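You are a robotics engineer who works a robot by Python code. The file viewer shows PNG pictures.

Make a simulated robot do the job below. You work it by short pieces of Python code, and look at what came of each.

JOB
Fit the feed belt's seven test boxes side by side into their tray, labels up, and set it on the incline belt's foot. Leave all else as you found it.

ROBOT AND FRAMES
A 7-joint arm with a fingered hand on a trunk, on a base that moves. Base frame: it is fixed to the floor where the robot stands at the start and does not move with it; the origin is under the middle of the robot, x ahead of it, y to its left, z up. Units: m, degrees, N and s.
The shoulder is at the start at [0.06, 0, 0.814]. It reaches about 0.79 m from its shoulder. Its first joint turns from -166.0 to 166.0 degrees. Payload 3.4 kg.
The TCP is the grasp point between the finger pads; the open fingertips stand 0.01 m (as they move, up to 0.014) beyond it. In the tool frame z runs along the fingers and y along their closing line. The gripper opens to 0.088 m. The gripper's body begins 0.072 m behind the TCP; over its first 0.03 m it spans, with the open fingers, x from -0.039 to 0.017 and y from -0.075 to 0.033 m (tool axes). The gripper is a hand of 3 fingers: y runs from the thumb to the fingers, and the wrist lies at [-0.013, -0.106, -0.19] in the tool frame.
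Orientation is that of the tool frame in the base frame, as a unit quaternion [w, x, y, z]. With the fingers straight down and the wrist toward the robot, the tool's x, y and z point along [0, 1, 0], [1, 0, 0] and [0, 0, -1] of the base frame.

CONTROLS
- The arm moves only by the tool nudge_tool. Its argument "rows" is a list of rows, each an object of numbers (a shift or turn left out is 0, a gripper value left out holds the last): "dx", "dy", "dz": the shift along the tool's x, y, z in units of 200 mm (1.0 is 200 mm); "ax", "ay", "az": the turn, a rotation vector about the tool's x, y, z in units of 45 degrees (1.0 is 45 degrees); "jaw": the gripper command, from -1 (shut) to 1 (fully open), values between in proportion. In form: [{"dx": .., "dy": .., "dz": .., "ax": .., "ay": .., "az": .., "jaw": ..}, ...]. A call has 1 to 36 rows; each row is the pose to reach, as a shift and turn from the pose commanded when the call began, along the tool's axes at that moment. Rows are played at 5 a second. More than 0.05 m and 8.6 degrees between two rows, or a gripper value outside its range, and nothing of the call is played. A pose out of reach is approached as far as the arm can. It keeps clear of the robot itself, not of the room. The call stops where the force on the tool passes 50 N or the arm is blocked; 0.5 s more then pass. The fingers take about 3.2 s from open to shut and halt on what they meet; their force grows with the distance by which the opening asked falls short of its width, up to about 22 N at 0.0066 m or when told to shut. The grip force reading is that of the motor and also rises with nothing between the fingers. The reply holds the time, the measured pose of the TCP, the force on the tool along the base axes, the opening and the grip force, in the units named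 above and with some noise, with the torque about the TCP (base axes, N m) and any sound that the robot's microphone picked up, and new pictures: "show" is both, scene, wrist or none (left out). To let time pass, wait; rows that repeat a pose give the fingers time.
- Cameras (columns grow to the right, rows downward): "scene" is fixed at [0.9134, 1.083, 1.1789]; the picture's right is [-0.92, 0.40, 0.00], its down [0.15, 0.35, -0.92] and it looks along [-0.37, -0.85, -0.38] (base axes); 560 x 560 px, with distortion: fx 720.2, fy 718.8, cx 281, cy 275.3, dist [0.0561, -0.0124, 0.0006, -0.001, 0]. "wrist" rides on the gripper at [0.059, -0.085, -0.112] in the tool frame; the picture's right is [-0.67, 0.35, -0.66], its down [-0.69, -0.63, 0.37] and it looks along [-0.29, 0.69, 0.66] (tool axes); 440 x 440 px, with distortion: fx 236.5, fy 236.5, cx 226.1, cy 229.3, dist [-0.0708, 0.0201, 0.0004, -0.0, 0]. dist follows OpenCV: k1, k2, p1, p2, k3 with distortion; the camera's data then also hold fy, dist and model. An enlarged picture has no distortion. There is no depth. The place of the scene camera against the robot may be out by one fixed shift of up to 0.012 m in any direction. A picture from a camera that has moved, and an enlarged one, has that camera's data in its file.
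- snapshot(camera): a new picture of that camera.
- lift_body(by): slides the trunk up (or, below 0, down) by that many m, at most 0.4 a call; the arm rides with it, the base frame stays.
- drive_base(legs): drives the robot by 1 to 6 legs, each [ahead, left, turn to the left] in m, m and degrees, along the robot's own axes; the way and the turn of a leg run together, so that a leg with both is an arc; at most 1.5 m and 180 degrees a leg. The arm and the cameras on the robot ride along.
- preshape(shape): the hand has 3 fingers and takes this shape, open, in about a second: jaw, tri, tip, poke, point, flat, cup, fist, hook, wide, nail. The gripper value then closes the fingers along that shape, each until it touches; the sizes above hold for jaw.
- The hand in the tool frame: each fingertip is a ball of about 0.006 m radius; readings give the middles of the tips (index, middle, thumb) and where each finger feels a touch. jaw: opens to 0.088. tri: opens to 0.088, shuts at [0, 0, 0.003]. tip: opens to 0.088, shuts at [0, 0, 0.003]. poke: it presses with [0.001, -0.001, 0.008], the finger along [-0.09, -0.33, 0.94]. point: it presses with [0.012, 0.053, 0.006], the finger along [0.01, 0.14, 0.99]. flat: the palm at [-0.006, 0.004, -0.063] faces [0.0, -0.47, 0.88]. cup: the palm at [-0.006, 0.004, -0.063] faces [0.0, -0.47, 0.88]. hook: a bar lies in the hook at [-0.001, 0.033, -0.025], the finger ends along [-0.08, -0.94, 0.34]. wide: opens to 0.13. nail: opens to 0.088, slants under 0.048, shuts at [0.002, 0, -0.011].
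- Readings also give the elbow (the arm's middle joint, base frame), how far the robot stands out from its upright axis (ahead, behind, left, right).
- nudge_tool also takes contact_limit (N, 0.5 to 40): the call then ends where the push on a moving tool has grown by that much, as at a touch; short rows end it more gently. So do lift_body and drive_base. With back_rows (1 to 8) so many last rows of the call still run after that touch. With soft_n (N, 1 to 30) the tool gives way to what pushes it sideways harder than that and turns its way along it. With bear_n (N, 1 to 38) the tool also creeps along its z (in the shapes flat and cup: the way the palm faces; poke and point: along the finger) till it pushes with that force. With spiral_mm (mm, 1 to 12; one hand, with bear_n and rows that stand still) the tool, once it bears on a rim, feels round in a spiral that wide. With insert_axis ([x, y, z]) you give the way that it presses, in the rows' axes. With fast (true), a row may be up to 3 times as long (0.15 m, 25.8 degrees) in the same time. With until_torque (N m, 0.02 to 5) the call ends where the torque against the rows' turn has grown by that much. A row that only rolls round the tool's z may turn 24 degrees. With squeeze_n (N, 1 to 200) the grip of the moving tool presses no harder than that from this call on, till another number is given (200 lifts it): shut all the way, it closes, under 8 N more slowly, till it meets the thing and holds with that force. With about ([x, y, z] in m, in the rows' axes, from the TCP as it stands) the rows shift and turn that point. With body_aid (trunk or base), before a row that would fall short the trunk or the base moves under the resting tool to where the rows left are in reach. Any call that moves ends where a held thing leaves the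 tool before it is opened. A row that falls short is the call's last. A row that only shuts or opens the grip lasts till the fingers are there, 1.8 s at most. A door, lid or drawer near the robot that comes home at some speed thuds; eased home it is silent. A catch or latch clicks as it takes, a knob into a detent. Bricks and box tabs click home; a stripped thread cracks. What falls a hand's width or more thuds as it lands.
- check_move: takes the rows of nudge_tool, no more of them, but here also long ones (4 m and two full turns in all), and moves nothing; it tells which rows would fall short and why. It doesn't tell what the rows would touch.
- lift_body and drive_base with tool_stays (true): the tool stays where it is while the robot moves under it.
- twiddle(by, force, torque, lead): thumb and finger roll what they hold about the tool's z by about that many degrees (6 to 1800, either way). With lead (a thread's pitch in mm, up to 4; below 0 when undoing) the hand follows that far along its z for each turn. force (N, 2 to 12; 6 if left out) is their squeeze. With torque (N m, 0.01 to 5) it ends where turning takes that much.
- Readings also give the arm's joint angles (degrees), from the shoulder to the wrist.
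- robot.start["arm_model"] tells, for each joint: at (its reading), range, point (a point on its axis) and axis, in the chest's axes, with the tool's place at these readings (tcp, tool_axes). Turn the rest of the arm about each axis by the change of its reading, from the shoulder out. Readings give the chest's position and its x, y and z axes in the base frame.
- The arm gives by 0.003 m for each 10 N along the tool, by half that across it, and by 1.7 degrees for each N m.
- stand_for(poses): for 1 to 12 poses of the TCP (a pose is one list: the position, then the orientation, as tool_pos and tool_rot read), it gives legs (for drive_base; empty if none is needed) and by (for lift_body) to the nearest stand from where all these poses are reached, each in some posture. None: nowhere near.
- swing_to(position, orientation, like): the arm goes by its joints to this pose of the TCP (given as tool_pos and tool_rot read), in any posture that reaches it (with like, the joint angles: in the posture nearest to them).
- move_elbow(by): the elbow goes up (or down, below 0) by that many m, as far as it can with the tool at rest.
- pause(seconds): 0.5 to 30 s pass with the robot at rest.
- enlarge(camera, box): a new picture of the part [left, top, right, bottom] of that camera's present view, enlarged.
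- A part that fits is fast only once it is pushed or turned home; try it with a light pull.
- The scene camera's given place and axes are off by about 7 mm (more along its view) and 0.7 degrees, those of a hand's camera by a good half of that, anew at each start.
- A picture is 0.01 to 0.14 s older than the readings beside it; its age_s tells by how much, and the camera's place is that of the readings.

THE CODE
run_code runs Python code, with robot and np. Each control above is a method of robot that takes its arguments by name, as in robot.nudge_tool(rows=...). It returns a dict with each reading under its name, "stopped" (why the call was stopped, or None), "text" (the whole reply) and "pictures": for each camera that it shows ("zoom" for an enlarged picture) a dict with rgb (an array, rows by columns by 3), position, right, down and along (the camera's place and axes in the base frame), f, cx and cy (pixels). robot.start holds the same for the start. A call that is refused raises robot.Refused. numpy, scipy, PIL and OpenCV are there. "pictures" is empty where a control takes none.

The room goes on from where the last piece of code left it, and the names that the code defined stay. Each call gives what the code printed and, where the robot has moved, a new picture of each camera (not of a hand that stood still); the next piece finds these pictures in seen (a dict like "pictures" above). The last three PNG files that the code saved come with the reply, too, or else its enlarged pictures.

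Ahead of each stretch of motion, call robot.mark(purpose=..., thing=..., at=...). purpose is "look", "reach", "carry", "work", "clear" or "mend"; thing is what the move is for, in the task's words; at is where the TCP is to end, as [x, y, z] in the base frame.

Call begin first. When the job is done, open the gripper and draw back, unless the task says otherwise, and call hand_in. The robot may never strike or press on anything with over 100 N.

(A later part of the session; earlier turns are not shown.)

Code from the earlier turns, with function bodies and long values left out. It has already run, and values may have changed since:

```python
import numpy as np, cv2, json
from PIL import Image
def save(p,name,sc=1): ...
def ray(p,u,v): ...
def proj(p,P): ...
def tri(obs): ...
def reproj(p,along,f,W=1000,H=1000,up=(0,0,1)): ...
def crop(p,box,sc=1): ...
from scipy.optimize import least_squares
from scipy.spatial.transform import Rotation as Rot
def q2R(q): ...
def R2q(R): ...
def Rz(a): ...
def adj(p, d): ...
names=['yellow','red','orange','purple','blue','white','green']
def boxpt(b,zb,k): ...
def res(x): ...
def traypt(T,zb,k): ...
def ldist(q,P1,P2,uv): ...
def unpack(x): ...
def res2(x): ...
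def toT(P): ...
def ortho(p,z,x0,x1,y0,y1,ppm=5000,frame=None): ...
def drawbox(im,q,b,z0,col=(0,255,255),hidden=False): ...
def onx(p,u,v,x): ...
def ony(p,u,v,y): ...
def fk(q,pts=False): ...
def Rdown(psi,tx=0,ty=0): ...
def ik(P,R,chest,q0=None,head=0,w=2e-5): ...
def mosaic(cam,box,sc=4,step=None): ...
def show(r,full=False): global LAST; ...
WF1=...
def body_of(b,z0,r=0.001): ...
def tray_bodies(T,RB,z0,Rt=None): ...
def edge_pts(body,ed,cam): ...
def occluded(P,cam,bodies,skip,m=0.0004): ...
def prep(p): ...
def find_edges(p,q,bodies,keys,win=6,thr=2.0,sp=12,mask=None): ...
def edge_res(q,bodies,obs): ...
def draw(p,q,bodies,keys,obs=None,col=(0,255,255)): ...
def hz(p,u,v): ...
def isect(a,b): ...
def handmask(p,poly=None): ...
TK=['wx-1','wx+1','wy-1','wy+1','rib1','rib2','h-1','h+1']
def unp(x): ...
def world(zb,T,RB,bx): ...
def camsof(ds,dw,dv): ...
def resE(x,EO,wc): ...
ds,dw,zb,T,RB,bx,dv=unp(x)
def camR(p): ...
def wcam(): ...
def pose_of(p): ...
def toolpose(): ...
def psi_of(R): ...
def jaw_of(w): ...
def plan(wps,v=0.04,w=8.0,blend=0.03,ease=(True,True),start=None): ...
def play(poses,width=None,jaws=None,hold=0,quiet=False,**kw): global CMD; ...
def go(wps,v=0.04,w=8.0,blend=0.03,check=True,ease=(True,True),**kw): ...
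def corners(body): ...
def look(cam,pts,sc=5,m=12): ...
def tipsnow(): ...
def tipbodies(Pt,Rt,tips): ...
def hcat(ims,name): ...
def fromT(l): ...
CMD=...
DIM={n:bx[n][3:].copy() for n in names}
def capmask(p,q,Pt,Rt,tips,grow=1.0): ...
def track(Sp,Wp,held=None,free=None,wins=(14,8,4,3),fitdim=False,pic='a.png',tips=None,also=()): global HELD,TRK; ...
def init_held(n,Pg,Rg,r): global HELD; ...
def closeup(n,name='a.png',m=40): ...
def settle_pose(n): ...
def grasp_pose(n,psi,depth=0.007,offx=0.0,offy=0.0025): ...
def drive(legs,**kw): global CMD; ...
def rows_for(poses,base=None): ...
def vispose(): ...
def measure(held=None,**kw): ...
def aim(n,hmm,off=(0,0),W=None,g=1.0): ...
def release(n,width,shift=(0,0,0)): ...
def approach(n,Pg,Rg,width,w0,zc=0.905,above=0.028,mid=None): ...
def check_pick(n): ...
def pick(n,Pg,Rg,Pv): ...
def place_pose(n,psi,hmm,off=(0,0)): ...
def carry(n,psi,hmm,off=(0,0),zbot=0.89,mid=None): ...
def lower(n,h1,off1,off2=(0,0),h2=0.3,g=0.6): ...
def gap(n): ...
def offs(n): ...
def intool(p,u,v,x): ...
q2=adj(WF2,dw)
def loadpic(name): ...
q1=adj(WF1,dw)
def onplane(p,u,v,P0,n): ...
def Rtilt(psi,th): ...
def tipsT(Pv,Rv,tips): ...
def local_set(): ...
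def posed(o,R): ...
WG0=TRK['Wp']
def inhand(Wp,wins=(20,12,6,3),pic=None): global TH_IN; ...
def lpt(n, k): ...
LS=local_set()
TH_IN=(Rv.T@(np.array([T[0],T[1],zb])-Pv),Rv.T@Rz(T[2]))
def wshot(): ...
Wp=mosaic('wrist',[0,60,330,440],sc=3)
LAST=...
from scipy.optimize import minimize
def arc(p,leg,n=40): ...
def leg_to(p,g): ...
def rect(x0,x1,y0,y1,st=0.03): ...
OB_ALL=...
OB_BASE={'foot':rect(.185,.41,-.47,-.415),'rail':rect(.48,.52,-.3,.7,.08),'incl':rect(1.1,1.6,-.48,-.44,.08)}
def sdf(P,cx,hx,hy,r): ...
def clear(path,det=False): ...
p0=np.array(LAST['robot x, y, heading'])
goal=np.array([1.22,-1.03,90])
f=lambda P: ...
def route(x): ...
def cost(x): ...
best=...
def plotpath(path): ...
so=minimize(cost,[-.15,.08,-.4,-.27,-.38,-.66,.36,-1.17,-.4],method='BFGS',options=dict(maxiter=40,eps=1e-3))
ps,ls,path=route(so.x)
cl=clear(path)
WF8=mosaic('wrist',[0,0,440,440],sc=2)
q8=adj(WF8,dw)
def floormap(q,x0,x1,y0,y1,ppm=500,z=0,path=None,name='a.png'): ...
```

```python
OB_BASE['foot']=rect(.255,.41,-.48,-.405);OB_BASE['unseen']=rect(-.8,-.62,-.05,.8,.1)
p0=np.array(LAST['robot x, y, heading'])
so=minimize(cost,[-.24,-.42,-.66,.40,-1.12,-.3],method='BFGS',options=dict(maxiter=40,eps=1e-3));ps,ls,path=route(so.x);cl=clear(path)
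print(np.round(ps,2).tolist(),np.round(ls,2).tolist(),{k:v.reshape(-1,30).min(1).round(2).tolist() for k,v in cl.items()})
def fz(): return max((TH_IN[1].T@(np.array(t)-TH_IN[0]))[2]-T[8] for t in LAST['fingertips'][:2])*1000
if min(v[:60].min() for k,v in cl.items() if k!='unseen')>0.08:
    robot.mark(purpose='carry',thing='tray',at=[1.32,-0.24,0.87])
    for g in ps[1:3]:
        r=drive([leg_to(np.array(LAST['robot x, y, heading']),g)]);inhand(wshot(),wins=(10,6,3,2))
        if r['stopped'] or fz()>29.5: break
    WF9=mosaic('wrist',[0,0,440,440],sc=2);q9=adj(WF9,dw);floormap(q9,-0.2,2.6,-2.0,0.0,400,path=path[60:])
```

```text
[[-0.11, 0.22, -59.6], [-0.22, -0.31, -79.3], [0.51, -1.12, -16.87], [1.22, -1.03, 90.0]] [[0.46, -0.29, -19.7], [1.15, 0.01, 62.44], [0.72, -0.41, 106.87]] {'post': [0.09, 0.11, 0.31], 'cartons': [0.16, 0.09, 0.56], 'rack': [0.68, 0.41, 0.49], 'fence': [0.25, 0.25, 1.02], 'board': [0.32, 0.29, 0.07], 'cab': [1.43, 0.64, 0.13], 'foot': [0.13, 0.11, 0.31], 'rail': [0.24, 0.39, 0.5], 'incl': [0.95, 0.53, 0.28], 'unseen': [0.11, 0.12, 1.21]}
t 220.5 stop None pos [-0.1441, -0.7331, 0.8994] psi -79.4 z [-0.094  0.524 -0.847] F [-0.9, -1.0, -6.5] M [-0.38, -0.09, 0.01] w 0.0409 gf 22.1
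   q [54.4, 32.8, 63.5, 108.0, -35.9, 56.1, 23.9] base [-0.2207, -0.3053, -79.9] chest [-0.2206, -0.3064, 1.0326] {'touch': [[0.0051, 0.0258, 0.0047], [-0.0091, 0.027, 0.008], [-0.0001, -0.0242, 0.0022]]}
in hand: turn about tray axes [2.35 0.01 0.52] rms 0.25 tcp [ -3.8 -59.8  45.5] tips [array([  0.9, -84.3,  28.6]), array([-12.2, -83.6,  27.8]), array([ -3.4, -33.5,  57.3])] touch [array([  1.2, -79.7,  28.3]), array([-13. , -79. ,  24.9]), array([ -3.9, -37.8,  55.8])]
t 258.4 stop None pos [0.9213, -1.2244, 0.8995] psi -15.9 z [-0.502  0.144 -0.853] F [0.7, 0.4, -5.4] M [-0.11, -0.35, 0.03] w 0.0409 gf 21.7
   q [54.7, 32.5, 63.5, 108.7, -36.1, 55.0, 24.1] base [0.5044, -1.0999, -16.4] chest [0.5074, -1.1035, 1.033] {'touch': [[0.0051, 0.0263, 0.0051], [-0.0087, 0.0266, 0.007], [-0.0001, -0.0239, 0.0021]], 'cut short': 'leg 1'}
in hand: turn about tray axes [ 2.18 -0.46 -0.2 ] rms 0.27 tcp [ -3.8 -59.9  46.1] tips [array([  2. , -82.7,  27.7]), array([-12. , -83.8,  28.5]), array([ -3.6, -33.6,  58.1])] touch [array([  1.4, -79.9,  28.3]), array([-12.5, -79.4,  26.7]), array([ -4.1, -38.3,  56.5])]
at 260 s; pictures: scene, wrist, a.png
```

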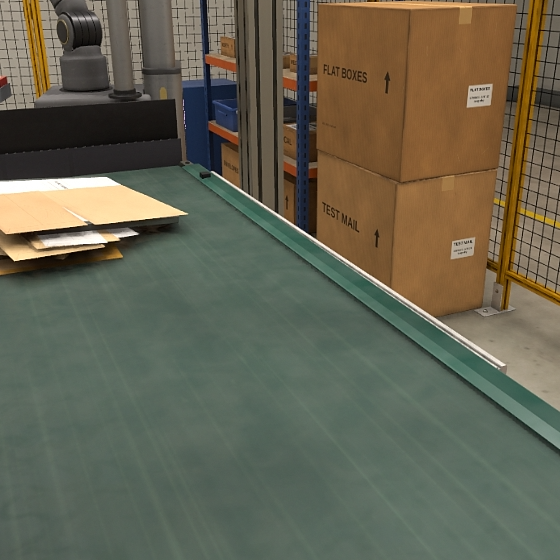

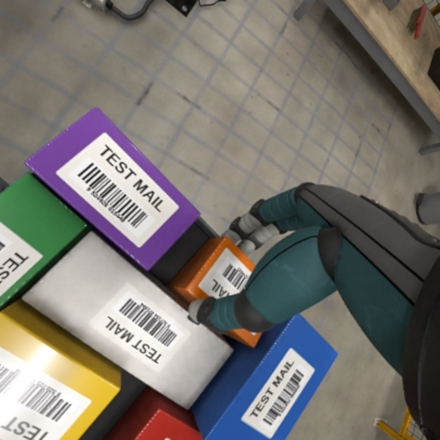

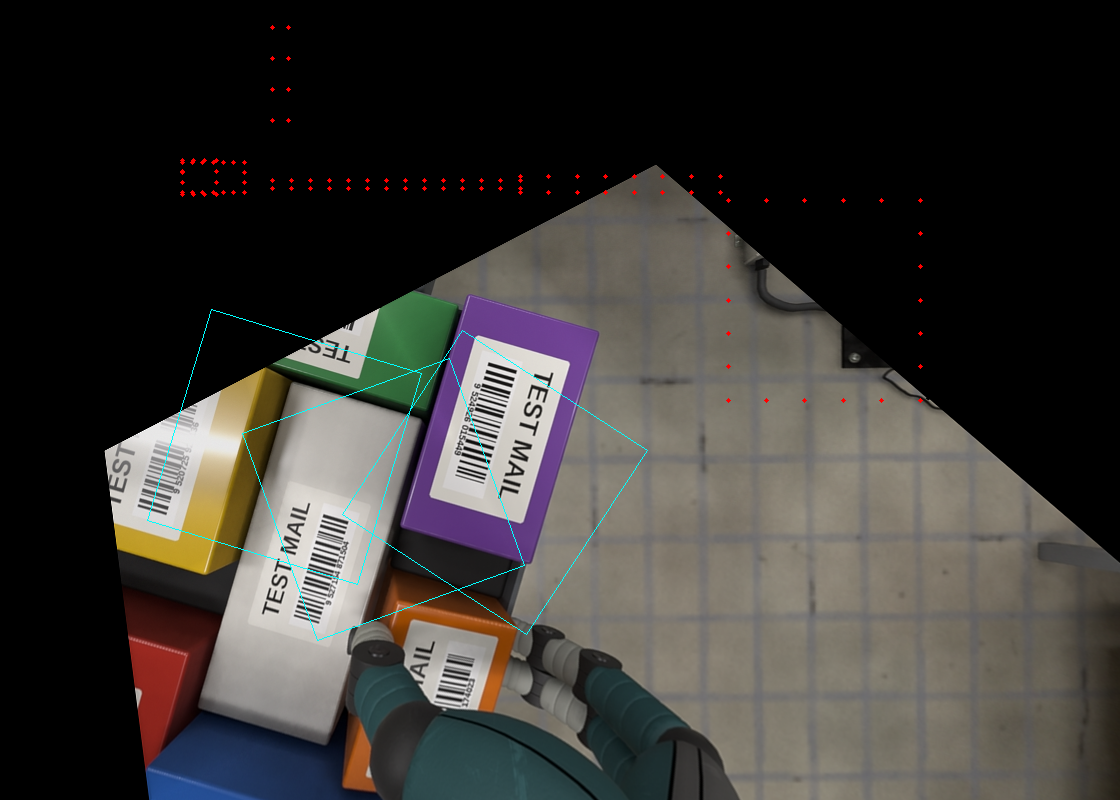

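```python
Wz=mosaic('wrist',[160,225,280,350],sc=3)
def same(p,ref):
    k=ref['f']/p['f'];M=np.array([[k,0,ref['cx']-k*p['cx']],[0,k,ref['cy']-k*p['cy']]]);return cv2.warpAffine(np.asarray(p['rgb']).astype(np.uint8),M,ref['rgb'].shape[1::-1],flags=cv2.INTER_CUBIC)
ref=crop(Wz,[0,0,370,390],1.6)
hcat([same(WG0,ref),same(Wp,ref),ref['rgb']],'a.png')
print(LAST['text'])
```

```text
clock: 258.4
tool_pos: [0.9213, -1.2244, 0.8995]
tool_rot: [-0.217, 0.768, 0.58, -0.163]
ft_force: [0.7, 0.4, -5.4]
torque: [-0.11, -0.35, 0.03]
grip_width: 0.0409
grasp_force: 21.7
shape: jaw
fingertips: [[0.0057, 0.029, 0.0042], [-0.0083, 0.0295, 0.0032], [0.0004, -0.0287, 0.0031]]
touch: [[0.0051, 0.0263, 0.0051], [-0.0087, 0.0266, 0.007], [-0.0001, -0.0239, 0.0021]]
joint angles: [54.7, 32.5, 63.5, 108.7, -36.1, 55.0, 24.1]
elbow: [0.6414, -1.2552, 1.2454]
trunk travel left (down, up): [-0.507, 0.083]
robot x, y, heading: [0.5044, -1.0999, -16.4]
stands out: [0.502, 0.275, 0.275, 0.271]
chest position: [0.5074, -1.1035, 1.033]
chest axes: [[0.9598, -0.2805, -0.0003], [0.2805, 0.9598, -0.0004], [0.0004, 0.0003, 1.0]]
cut short: leg 1
at 262 s; pictures: a.png
```

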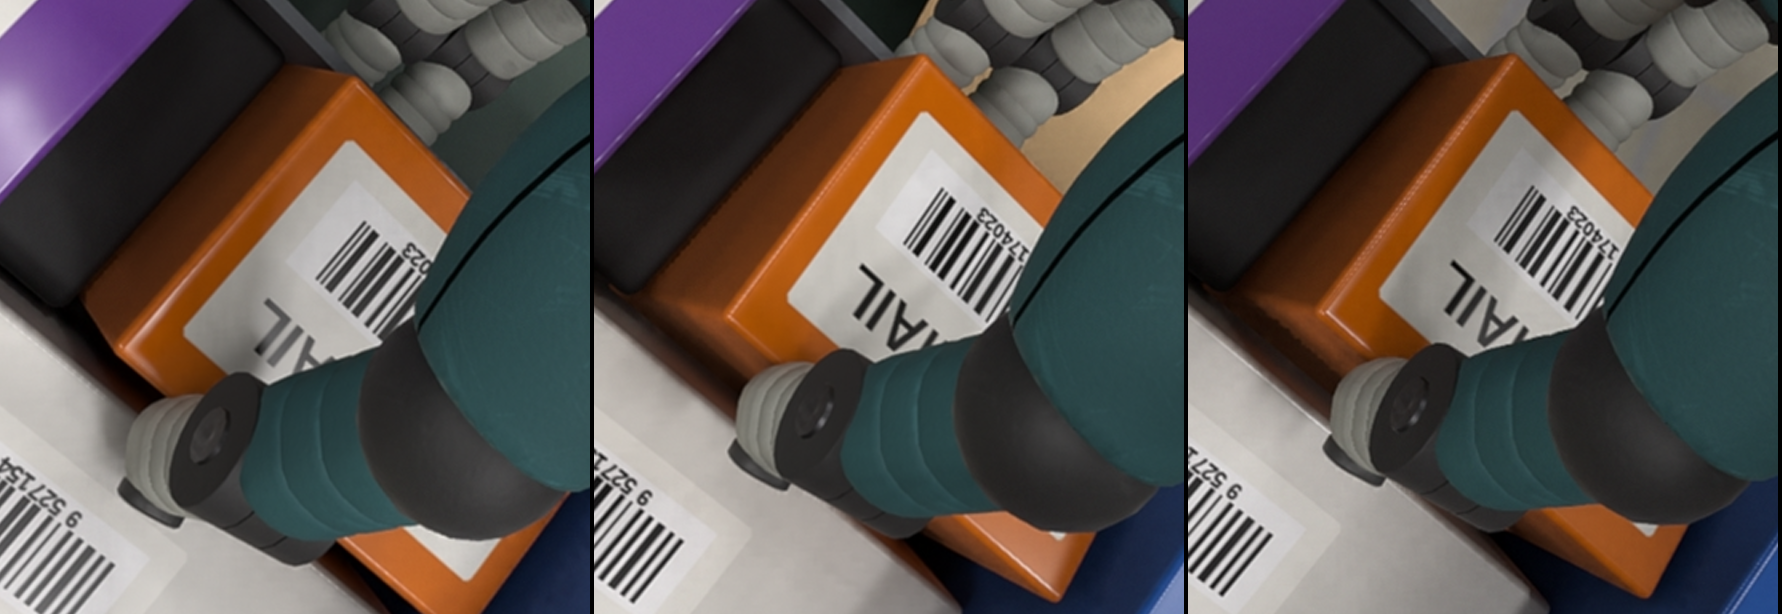

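```python
p0=np.array(LAST['robot x, y, heading']);res_=[]
for k in('unseen','rail'): OB_BASE.pop(k,None)
for gx in np.arange(1.08,1.30,0.04):
  for gy in(-0.84,-0.86,-0.88):
    for gh in range(45,95,9):
        g=np.array([gx,gy,gh]);l=leg_to(p0,g);c=min(v.min() for v in clear(arc(p0,l,25)).values())
        sh=g[:2]+0.058*np.array([np.cos(np.radians(gh)),np.sin(np.radians(gh))]);reach=np.linalg.norm(sh-[1.335,-0.29])
        res_.append((c,reach,np.hypot(l[0],l[1]),*g))
res_=np.array(res_);ok=res_[(res_[:,0]>0.06)&(res_[:,1]<0.54)];ok=ok[np.argsort(ok[:,2]-ok[:,0])];print(ok[:6])
if len(ok):
    robot.mark(purpose='carry',thing='tray',at=[1.32,-0.25,0.87])
    r=drive([leg_to(p0,ok[0,3:])]);inhand(wshot(),wins=(10,6,3,2))
    WF10=mosaic('wrist',[0,0,440,440],sc=3);q10=adj(WF10,dw);save(WF10,'a.png')
```

```text
[]
at 262 s; pictures: none, as the robot has not moved
```

```python
ok=res_[res_[:,1]<0.555];ok=ok[np.argsort(-ok[:,0])];print(ok[:6])
for g in ([1.28,-0.86,72],[1.25,-0.88,72],[1.3,-0.88,90],[1.25,-0.88,60]):
    l=leg_to(p0,np.array(g));print(g,np.round(l,2),{k:(round(float(v.min()),3),int(v.argmin())) for k,v in clear(arc(p0,l,25)).items() if v.min()<0.2})
plotpath(arc(p0,leg_to(p0,np.array([1.28,-0.86,72])),49))
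```

```text
[[ 0.0668  0.5475  0.8072  1.2    -0.88   72.    ]
 [ 0.0557  0.528   0.8142  1.2    -0.86   72.    ]
 [ 0.0547  0.5492  0.7913  1.2    -0.88   63.    ]
 [ 0.052   0.5206  0.8562  1.24   -0.86   72.    ]
 [ 0.0517  0.5404  0.8496  1.24   -0.88   72.    ]
 [ 0.0474  0.5396  0.8686  1.24   -0.88   81.    ]]
[1.28, -0.86, 72] [ 0.88 -0.17 88.4 ] {'board': (0.07, 24), 'cab': (0.014, 24), 'incl': (0.054, 24)}
[1.25, -0.88, 72] [ 0.84 -0.17 88.4 ] {'board': (0.083, 24), 'cab': (0.042, 24), 'incl': (0.073, 24)}
[1.3, -0.88, 90] [  0.89  -0.35 106.4 ] {'board': (0.045, 24), 'cab': (0.045, 24), 'incl': (0.125, 24)}
[1.25, -0.88, 60] [ 0.83 -0.08 76.4 ] {'board': (0.08, 24), 'cab': (0.018, 24), 'incl': (0.05, 24)}
at 262 s; pictures: a.png
```

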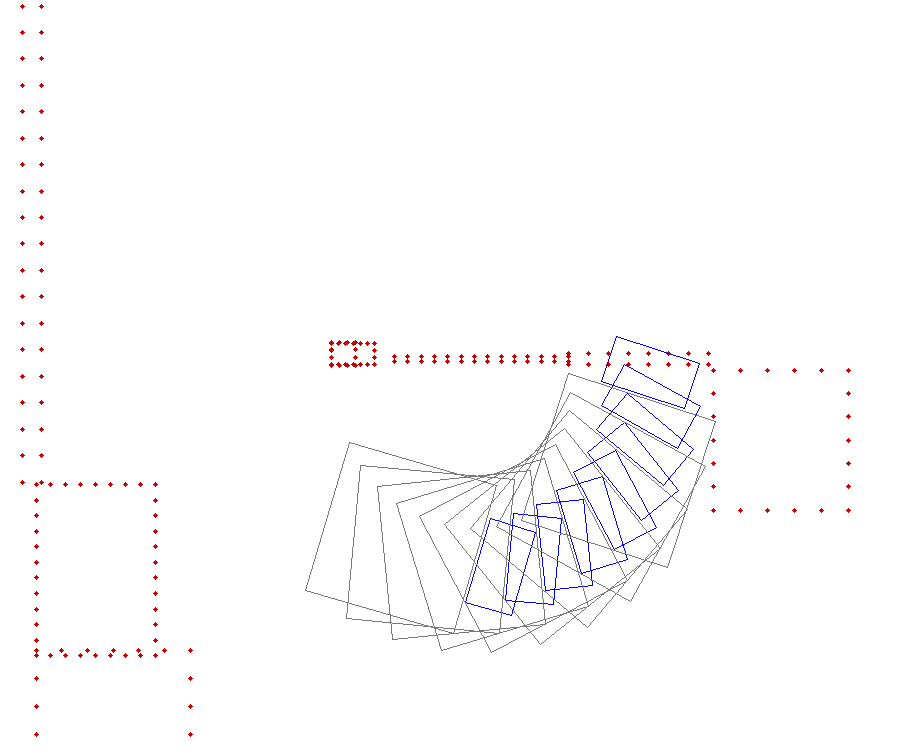

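```python
robot.mark(purpose='carry',thing='tray',at=[1.32,-0.25,0.87])
r=drive([leg_to(p0,np.array([1.212,-0.868,72]))]);inhand(wshot(),wins=(10,6,3,2))
WF10=mosaic('wrist',[0,0,440,440],sc=3);q10=adj(WF10,dw);save(WF10,'a.png')
```

```text
t 287.8 stop None pos [1.352, -0.4615, 0.8971] psi 72.1 z [-0.157 -0.489 -0.858] F [-0.6, -0.4, -5.7] M [0.39, -0.16, -0.01] w 0.0408 gf 21.6
   q [55.0, 32.1, 63.6, 109.5, -36.3, 54.0, 24.3] base [1.2186, -0.8713, 71.9] chest [1.2182, -0.8707, 1.0349] {'touch': [[0.0045, 0.0255, 0.0045], [-0.0105, 0.0267, 0.0074], [0.0009, -0.0239, 0.0022]], 'cut short': 'leg 1'}
in hand: turn about tray axes [ 2.32 -0.23  0.23] rms 0.26 tcp [ -3.5 -59.9  46.4] tips [array([  2.2, -82.7,  28. ]), array([-11.8, -83.7,  28.7]), array([ -3.2, -33.6,  58.2])] touch [array([  0.9, -79.5,  29.5]), array([-14.1, -79.2,  26.5]), array([ -2.7, -38.1,  56.6])]
at 290 s; pictures: scene, wrist, a.png
```

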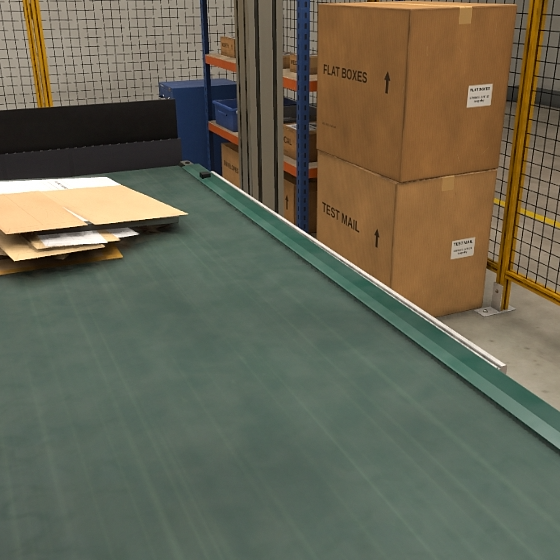

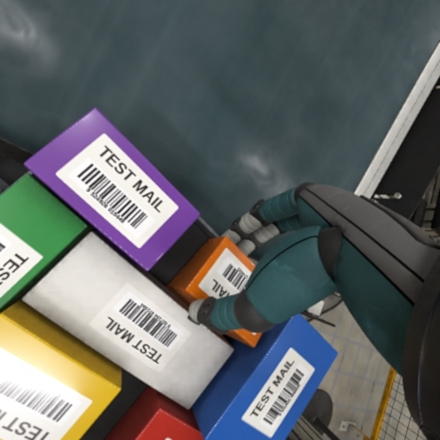

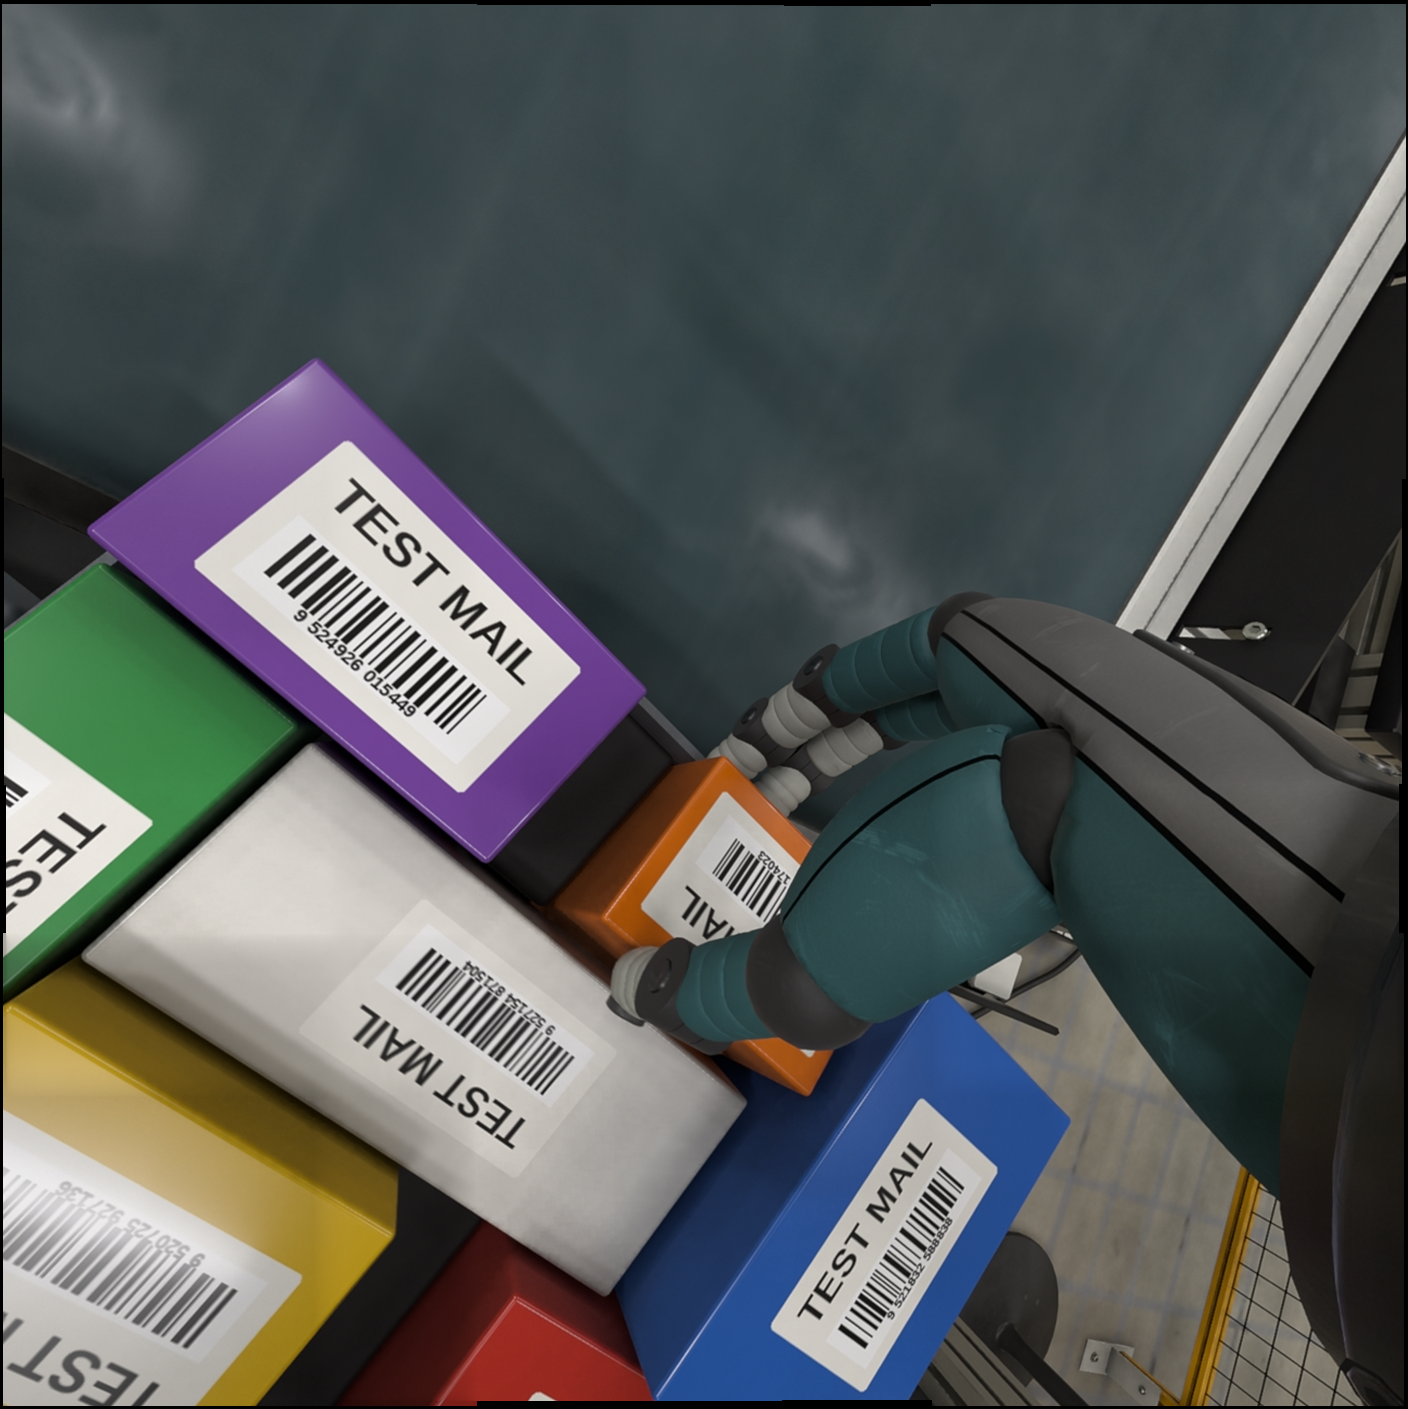

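```python
def plane(p,a,b):
    o,d1=ray(p,*a);_,d2=ray(p,*b);n=np.cross(d1,d2);return o,n/np.linalg.norm(n)
o1,n1=plane(q1,(791,10),(987,590))
E=np.array([onplane(q10,*uv,o1,n1) for uv in[(1118,622),(1262,372),(1404,130)]]);print(E,np.degrees(np.arctan2(E[2,2]-E[0,2],E[2,1]-E[0,1])))
o10,n10=plane(q10,(1118,622),(1404,130));print([onplane(q1,*uv,o10,n10).round(3) for uv in[(791,10),(899,320),(987,590)]],onplane(q2,455,42,o10,n10))
dI=(E[2]-E[0]);dI/=np.linalg.norm(dI);nI=np.cross([1,0,0],dI);nI/=np.linalg.norm(nI)
print('end',[onplane(q10,*uv,E[0],nI).round(3) for uv in[(3,445),(120,500),(5,5),(700,5)]],[onplane(q2,*uv,E[0],nI).round(3) for uv in[(520,262),(462,68)]])
save(crop(WF1,[700,0,1060,620],2),'a.png')
Pt,Rt=pose_of(WF10);print('tray now',Pt+Rt@TH_IN[0],(Rt@TH_IN[1]).round(3))
```

```text
[[ 1.5262 -0.2921  0.816 ]
 [ 1.5221 -0.1784  0.8494]
 [ 1.52   -0.0752  0.8795]] 16.31953415354525
[array([1.497, 0.733, 1.116]), array([1.501, 0.423, 1.03 ]), array([1.517, 0.034, 0.911])] [ 1.5648 -0.4797  0.7238]
end [array([ 1.16 , -0.432,  0.775]), array([ 1.189, -0.432,  0.775]), array([ 1.127, -0.336,  0.803]), array([ 1.266, -0.226,  0.835])] [array([ 1.17 , -0.432,  0.775]), array([ 1.409, -0.432,  0.775])]
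tray now [ 1.3309 -0.5161  0.8443] [[-0.95  -0.311  0.009]
 [ 0.311 -0.95  -0.007]
 [ 0.011 -0.004  1.   ]]
at 290 s; pictures: a.png
```

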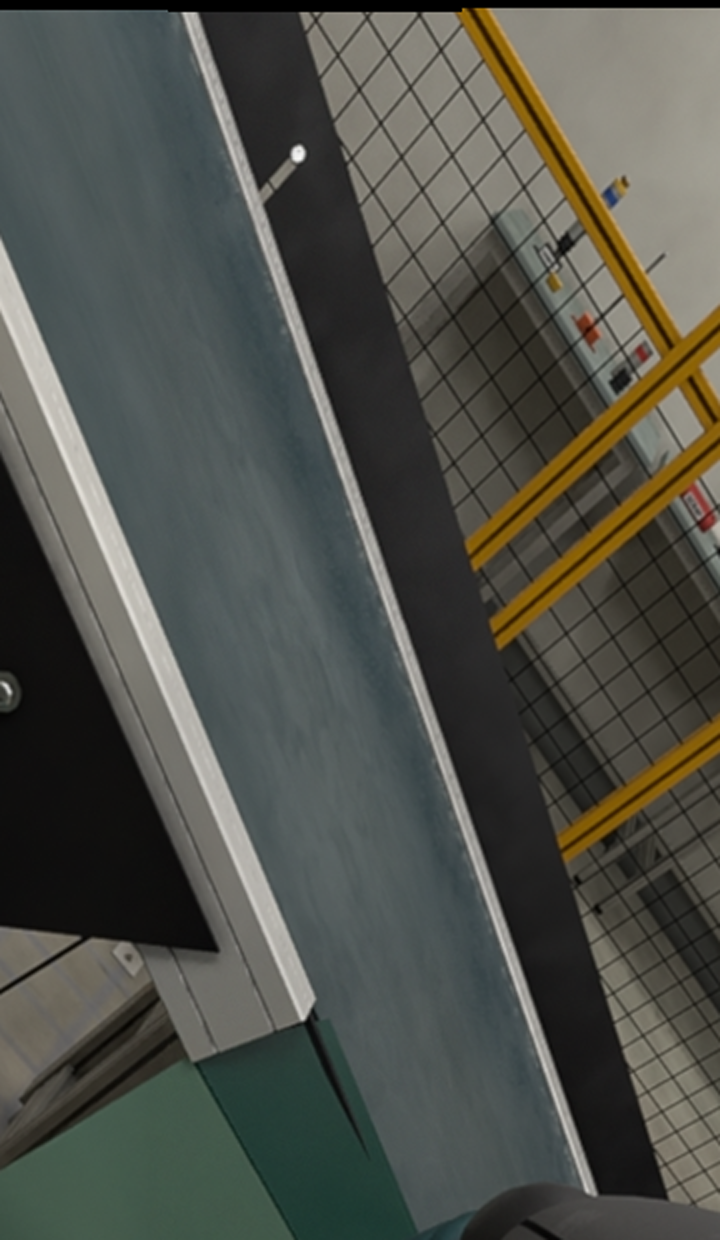

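```python
SL=16.0
def zI(y): return 0.816+np.tan(np.radians(SL))*(y+0.292)
def Rtray(yaw,sl): return Rot.from_rotvec([np.radians(sl),0,0]).as_matrix()@Rz(yaw)
oN,RN=Pt+Rt@TH_IN[0],Rt@TH_IN[1]
def tool_for(o,R,C=None):
    dR=R@RN.T;return np.array(o)+dR@(C0[0]-oN),dR@C0[1]
C0=[CMD[0].copy(),CMD[1].copy()]
yT=-0.305;RF=Rtray(180,SL)
end=tool_for([1.32,yT,zI(yT)],RF);print(end[0])
robot.mark(purpose='carry',thing='tray',at=[float(v) for v in end[0]])
r=go([tool_for([1.322,-0.335,0.854],Rtray(179,13)),tool_for([1.32,yT,zI(yT)+0.022],RF)],v=0.011,w=2.5,blend=0.015)
inhand(wshot(),wins=(10,6,3,2));Pt2,Rt2=toolpose();oo,RR=Pt2+Rt2@TH_IN[0],Rt2@TH_IN[1];print('tray',oo,'above',oo[2]-zI(oo[1]),np.degrees(Rot.from_matrix(RR@RF.T).as_rotvec()))
WF11=mosaic('wrist',[0,0,440,440],sc=2);q11=adj(WF11,dw);save(WF11,'a.png')
```

```text
[ 1.3225 -0.2631  0.879 ]
t 294.5 stop None pos [1.3241, -0.2616, 0.8982] psi 89.7 z [ 0.007 -0.254 -0.967] F [-0.1, -0.9, -6.3] M [0.29, -0.05, 0.02] w 0.0405 gf 22.1
   q [22.8, 56.9, 55.0, 67.8, -50.4, 54.4, 12.6] base [1.2186, -0.8713, 71.9] chest [1.2179, -0.8708, 1.0349] {'touch': [[0.0052, 0.0259, 0.0048], [-0.009, 0.0269, 0.0068], [0.0007, -0.0251, 0.0015]], "joints allow a turn about the tool's z of": [70.0, -40.0]}
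   rows 21 true [ 1.3232 -0.261   0.8995] err mm [ 0.7  2.1 -1.5] deg [ 0.34  0.23 -0.  ] tips [[0.0045, 0.0279, 0.0027], [-0.008, 0.0287, 0.0033], [0.0004, -0.0287, 0.0031]]
in hand: turn about tray axes [ 2.05  0.63 -0.06] rms 0.34 tcp [ -4.  -60.1  45.4] tips [array([  0.9, -82.6,  28.9]), array([-11.6, -83.1,  27.9]), array([ -4. , -33.8,  57.4])] touch [array([  1.6, -79.8,  28.1]), array([-12.6, -79.8,  25.8]), array([ -3.6, -37.7,  57. ])]
tray [ 1.3195 -0.305   0.836 ] above 0.023775302803775267 [-0.0056 -0.7043 -0.7198]
at 296 s; pictures: scene, wrist, a.png
```

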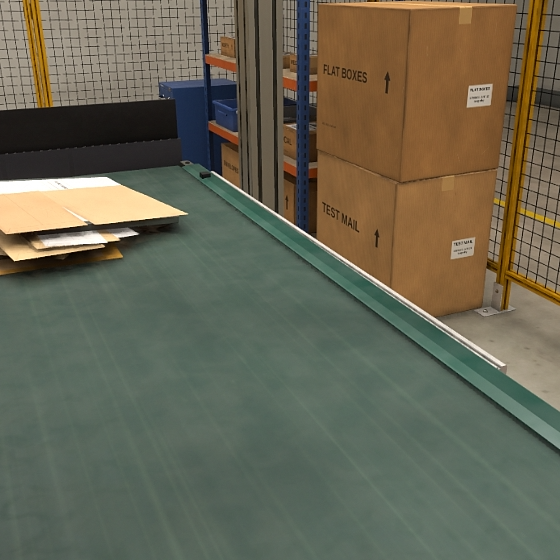

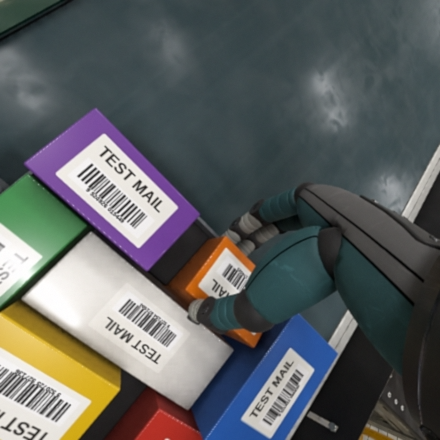

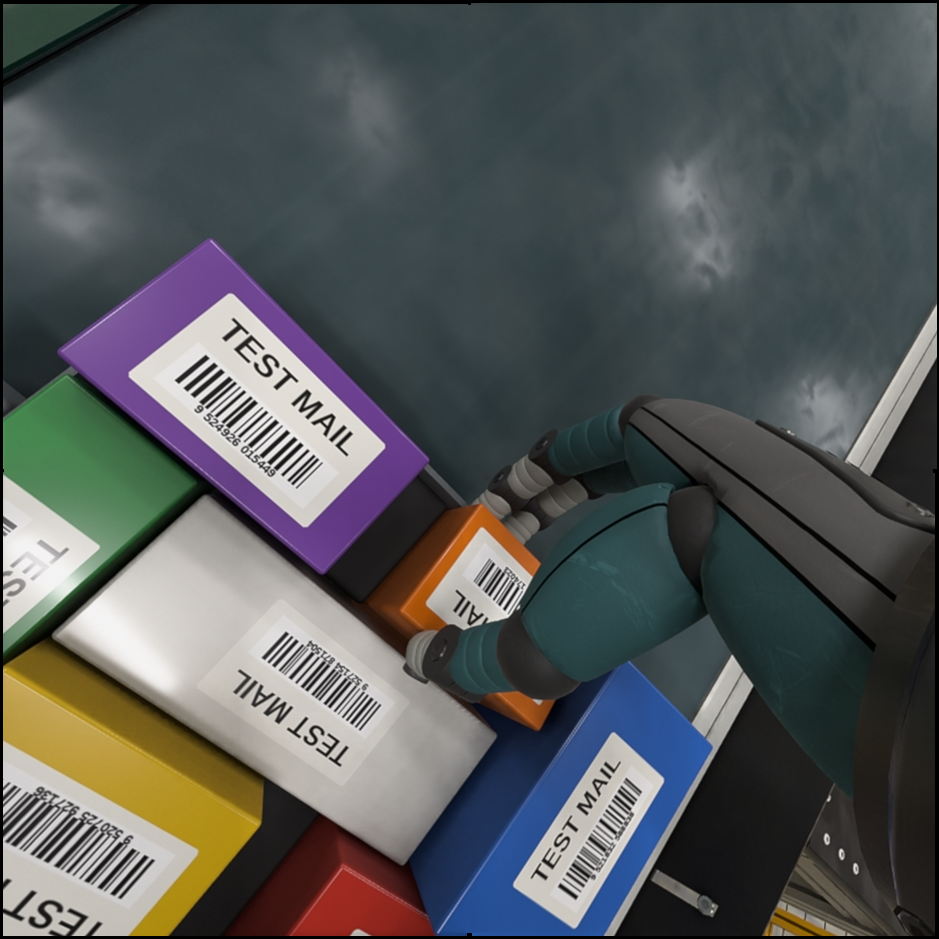

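```python
P0I=np.array([1.32,-0.292,0.816]);nI=np.array([0,-np.sin(np.radians(SL)),np.cos(np.radians(SL))])
eL=[onplane(q11,*uv,P0I,nI).round(3) for uv in[(4,88),(160,4)]];eR=[onplane(q11,*uv,P0I,nI).round(3) for uv in[(692,722),(846,460),(936,305)]];print(eL,eR)
if max(e[0] for e in eL)<1.16 and min(e[0] for e in eR)>1.48:
    r=go([(CMD[0]-[0,0,0.036],CMD[1])],v=0.003,contact_limit=4,ease=(True,False))
    r=show(robot.pause(seconds=0.5))
    inhand(wshot(),wins=(10,6,3,2));Pt2,Rt2=toolpose();oo,RR=Pt2+Rt2@TH_IN[0],Rt2@TH_IN[1];print('tray',oo,'above',oo[2]-zI(oo[1]),np.degrees(Rot.from_matrix(RR@RF.T).as_rotvec()))
    WF12=mosaic('wrist',[0,0,440,440],sc=2);save(WF12,'a.png')
```

```text
[array([ 1.109, -0.221,  0.836]), array([ 1.109, -0.159,  0.854])] [array([ 1.529, -0.206,  0.841]), array([1.526, 0.008, 0.902]), array([1.524, 0.18 , 0.951])]
t 300.2 stop stopped in row 9: the force on the tool changed by as much as was asked; the commanded pose now lies on the row's line, as far along as the tool got pos [1.3249, -0.2622, 0.8846] psi 89.7 z [ 0.005 -0.246 -0.969] F [0.1, -0.1, 1.0] M [0.27, -0.03, -0.04] w 0.0405 gf 22.0
   q [22.6, 57.8, 53.8, 68.4, -50.6, 52.3, 13.0] base [1.2186, -0.8713, 71.9] chest [1.2164, -0.8712, 1.0333] {'touch': [[0.005, 0.0239, 0.0047], [-0.0095, 0.0263, 0.007], [0.0002, -0.0253, 0.0008]], "joints allow a turn about the tool's z of": [80.0, -40.0], 'stopped in row 9': "the force on the tool changed by as much as was asked; the commanded pose now lies on the row's line, as far along as the tool got"}
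   rows 13 true [ 1.3249 -0.2602  0.8867] err mm [ 2.5  2.9 21.7] deg [ 0.77  0.43 -0.01] tips [[0.005, 0.0263, 0.0041], [-0.0088, 0.0281, 0.0028], [-0.0004, -0.0295, 0.0031]]
t 300.9 stop None pos [1.3248, -0.2624, 0.8846] psi 89.6 z [ 0.009 -0.248 -0.969] F [1.4, 1.8, 1.0] M [0.3, 0.01, -0.04] w 0.0405 gf 22.5
   q [22.4, 57.6, 53.6, 68.6, -50.8, 52.3, 13.3] base [1.2186, -0.8713, 71.9] chest [1.2164, -0.871, 1.0334] {'mean force': [0.83, 1.61, 0.68], 'touch': [[0.0045, 0.0252, 0.0055], [-0.0092, 0.0261, 0.0066], [-0.0002, -0.0258, 0.0]]}
in hand: turn about tray axes [ 3.07 -0.71 -0.04] rms 0.26 tcp [ -3.7 -60.7  45.5] tips [array([  1.3, -81.5,  28.9]), array([-12.5, -83.8,  29.3]), array([ -4.2, -33.6,  57.4])] touch [array([  0.7, -79.8,  28.2]), array([-13. , -80.2,  27. ]), array([ -3.9, -38.3,  58.3])]
tray [ 1.3189 -0.3054  0.8226] above 0.010484213576994805 [-0.7014  0.5569 -0.3444]
at 302 s; pictures: scene, wrist, a.png
```

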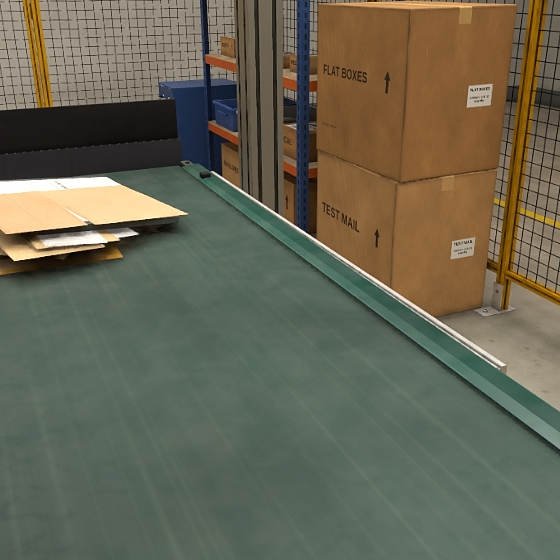

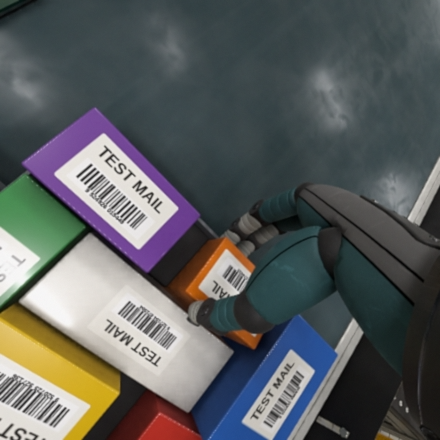

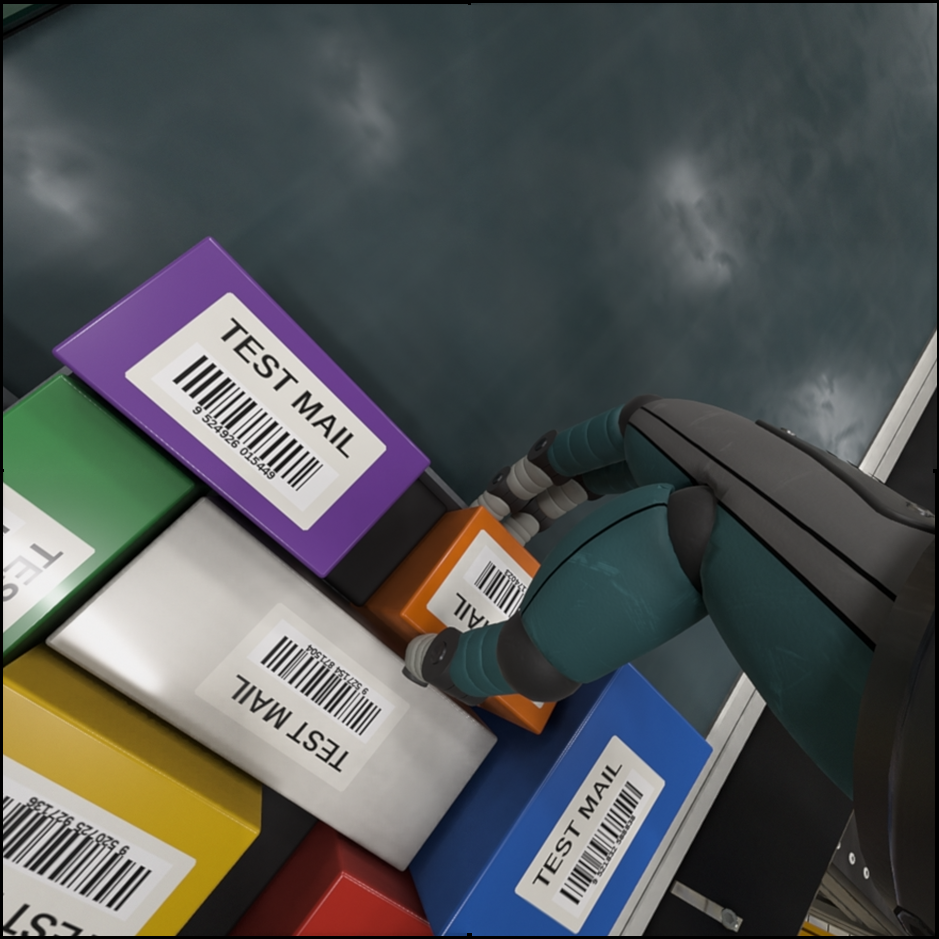

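```python
robot.mark(purpose='clear',thing='tray',at=[1.325,-0.26,0.94])
r=play([tuple(CMD)],jaws=[jaw_of(0.066)])
WF13=mosaic('wrist',[0,0,440,440],sc=3);inhand(WF13,wins=(20,12,6,3),pic='a.png');Pt2,Rt2=pose_of(WF13);oo,RR=Pt2+Rt2@TH_IN[0],Rt2@TH_IN[1];print('tray',oo,'above',oo[2]-zI(oo[1]),np.degrees(Rot.from_matrix(RR@RF.T).as_rotvec()))
```

```text
t 303.2 stop None pos [1.3232, -0.2618, 0.8835] psi 89.5 z [ 0.009 -0.258 -0.966] F [0.8, 0.3, 0.1] M [0.02, 0.02, 0.05] w 0.0696 gf 0.1
   q [22.1, 57.8, 53.6, 68.1, -50.6, 53.0, 13.0] base [1.2186, -0.8713, 71.9] chest [1.2163, -0.871, 1.0334] {'mean force': [0.76, 0.74, 0.62], "joints allow a turn about the tool's z of": [80.0, -40.0]}
   rows 1 true [ 1.3234 -0.2614  0.8847] err mm [-1.6 -1.2 -2. ] deg [-0.66 -0.21 -0.06] tips [[0.006, 0.0396, 0.0043], [-0.0092, 0.04, 0.0032], [-0.0003, -0.0416, 0.003]]
in hand: turn about tray axes [ 2.16 -0.73 -0.11] rms 0.30 tcp [ -2.7 -59.8  44.8] tips [array([  3.3, -91.6,  20.8]), array([-11.9, -92.7,  21.8]), array([ -3.2, -22.5,  63.4])] touch []
tray [ 1.3197 -0.3059  0.822 ] above 0.009966967774963642 [-0.3731  0.5851 -0.4344]
at 303 s; pictures: scene, wrist, a.png
```

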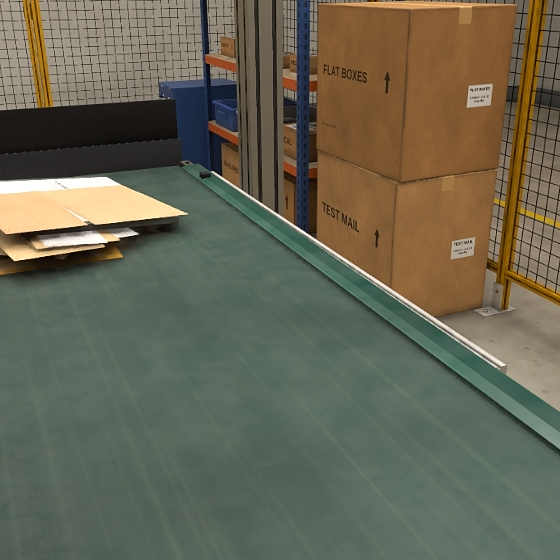

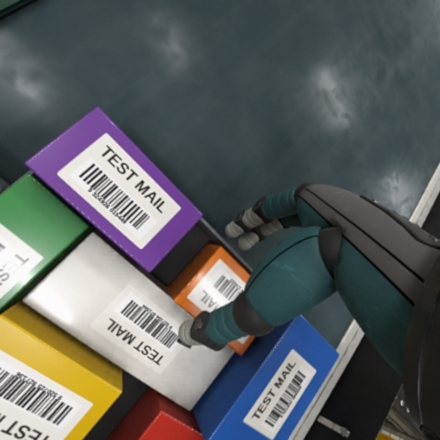

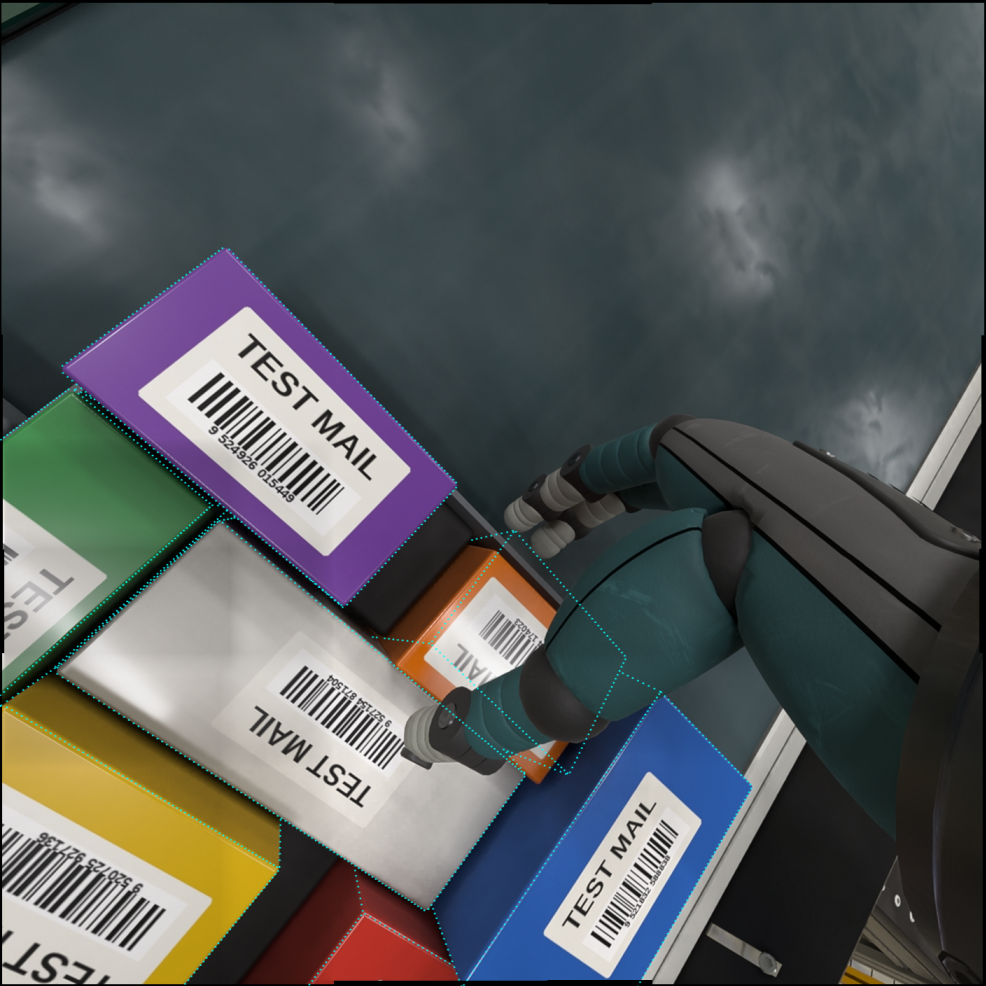

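```python
robot.mark(purpose='clear',thing='tray',at=[1.39,-0.42,1.04])
r=go([(CMD[0]+[0,0,0.085],CMD[1]),([1.39,-0.42,1.04],Rtilt(90,15))],width=0.088,blend=0.02)
WF14=mosaic('wrist',[0,0,440,440],sc=3);q14=adj(WF14,dw);save(WF14,'a.png')
LS['orange']=(np.array([-0.020,-0.0495,T[8]+0.02475]),np.eye(3),DIM['orange']/2,0.001)
Pt3,Rt3=pose_of(WF14);m14=capmask(WF14,q14,Pt3,Rt3,LAST['fingertips'],1.1)
def Wfin(x):
    R=Rot.from_rotvec(x[3:6]*10).as_matrix()@RR;o=oo+x[:3];W=posed(o,R)
    for i,n in enumerate(names):
        c,Rl,h,r_=LS[n];y=x[6+6*i:12+6*i];W[n]=(o+R@(c+y[:3]),R@Rot.from_rotvec(y[3:]*20).as_matrix()@Rl,h,r_)
    return W,o,R
x=np.zeros(48)
for win,sg in((14,0.0001),(8,0.0005),(5,0.002),(3,0.002)):
    EO=find_edges(WF14,q14,Wfin(x)[0],names+(TK if win<9 else []),win=win,mask=m14)
    so=least_squares(lambda x:np.r_[x[:6]/0.01,x[6:]/sg,edge_res(q14,Wfin(x)[0],EO)],x,x_scale=1e-3,max_nfev=12);x=so.x
Wf,of,Rf=Wfin(x);print('tray',of,'slope',np.degrees(np.arccos(Rf[2,2])),'rms',np.sqrt(np.mean(so.fun**2)))
for i,n in enumerate(names):
    y=x[6+6*i:12+6*i];print(n,((LS[n][0]+y[:3])[:2]*1000).round(1),'dz mm %.1f'%(y[2]*1000),'tilt',np.degrees(y[3:]*20).round(1))
Image.fromarray(draw(WF14,q14,Wf,names+TK)[100:1000,50:950]).save('b.png')
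```

```text
t 305.6 stop None pos [1.3873, -0.4201, 1.0412] psi 89.8 z [ 0.004 -0.269 -0.963] F [-1.3, -0.4, 0.5] M [0.0, 0.03, -0.04] w 0.0825 gf 0.1
   q [71.8, 27.2, 82.6, 94.8, -25.7, 61.0, -4.9] base [1.2186, -0.8713, 71.9] chest [1.2164, -0.8715, 1.0333] {"joints allow a turn about the tool's z of": [120.0, -80.0]}
   rows 9 true [ 1.387  -0.4201  1.0419] err mm [-3.  -0.1  1.9] deg [-0.57 -0.25 -0.04] tips [[0.0048, 0.0487, 0.0023], [-0.009, 0.0503, 0.0028], [0.0, -0.05, 0.0008]]
tray [ 1.319  -0.3068  0.8233] slope 15.552888592466266 rms 0.3342511810552361
yellow [34.6 48.2] dz mm 0.5 tilt [-0.6 -1.  -0.3]
red [-69.1  48.1] dz mm -1.3 tilt [ 0.   2.  -0.5]
orange [-20.8 -49.4] dz mm 0.8 tilt [-0.7 -0.1  0.1]
purple [ 70.3 -53. ] dz mm 0.5 tilt [-0.4 -0.1 -0.2]
blue [-82.1 -26.9] dz mm -0.1 tilt [-0.7 -1.  -0.3]
white [ 8.1 -4.2] dz mm 0.4 tilt [-0.6 -0.5 -0. ]
green [90.3 22.2] dz mm 0.3 tilt [-0.3 -1.8  0. ]
at 306 s; pictures: scene, wrist, a.png, b.png
```

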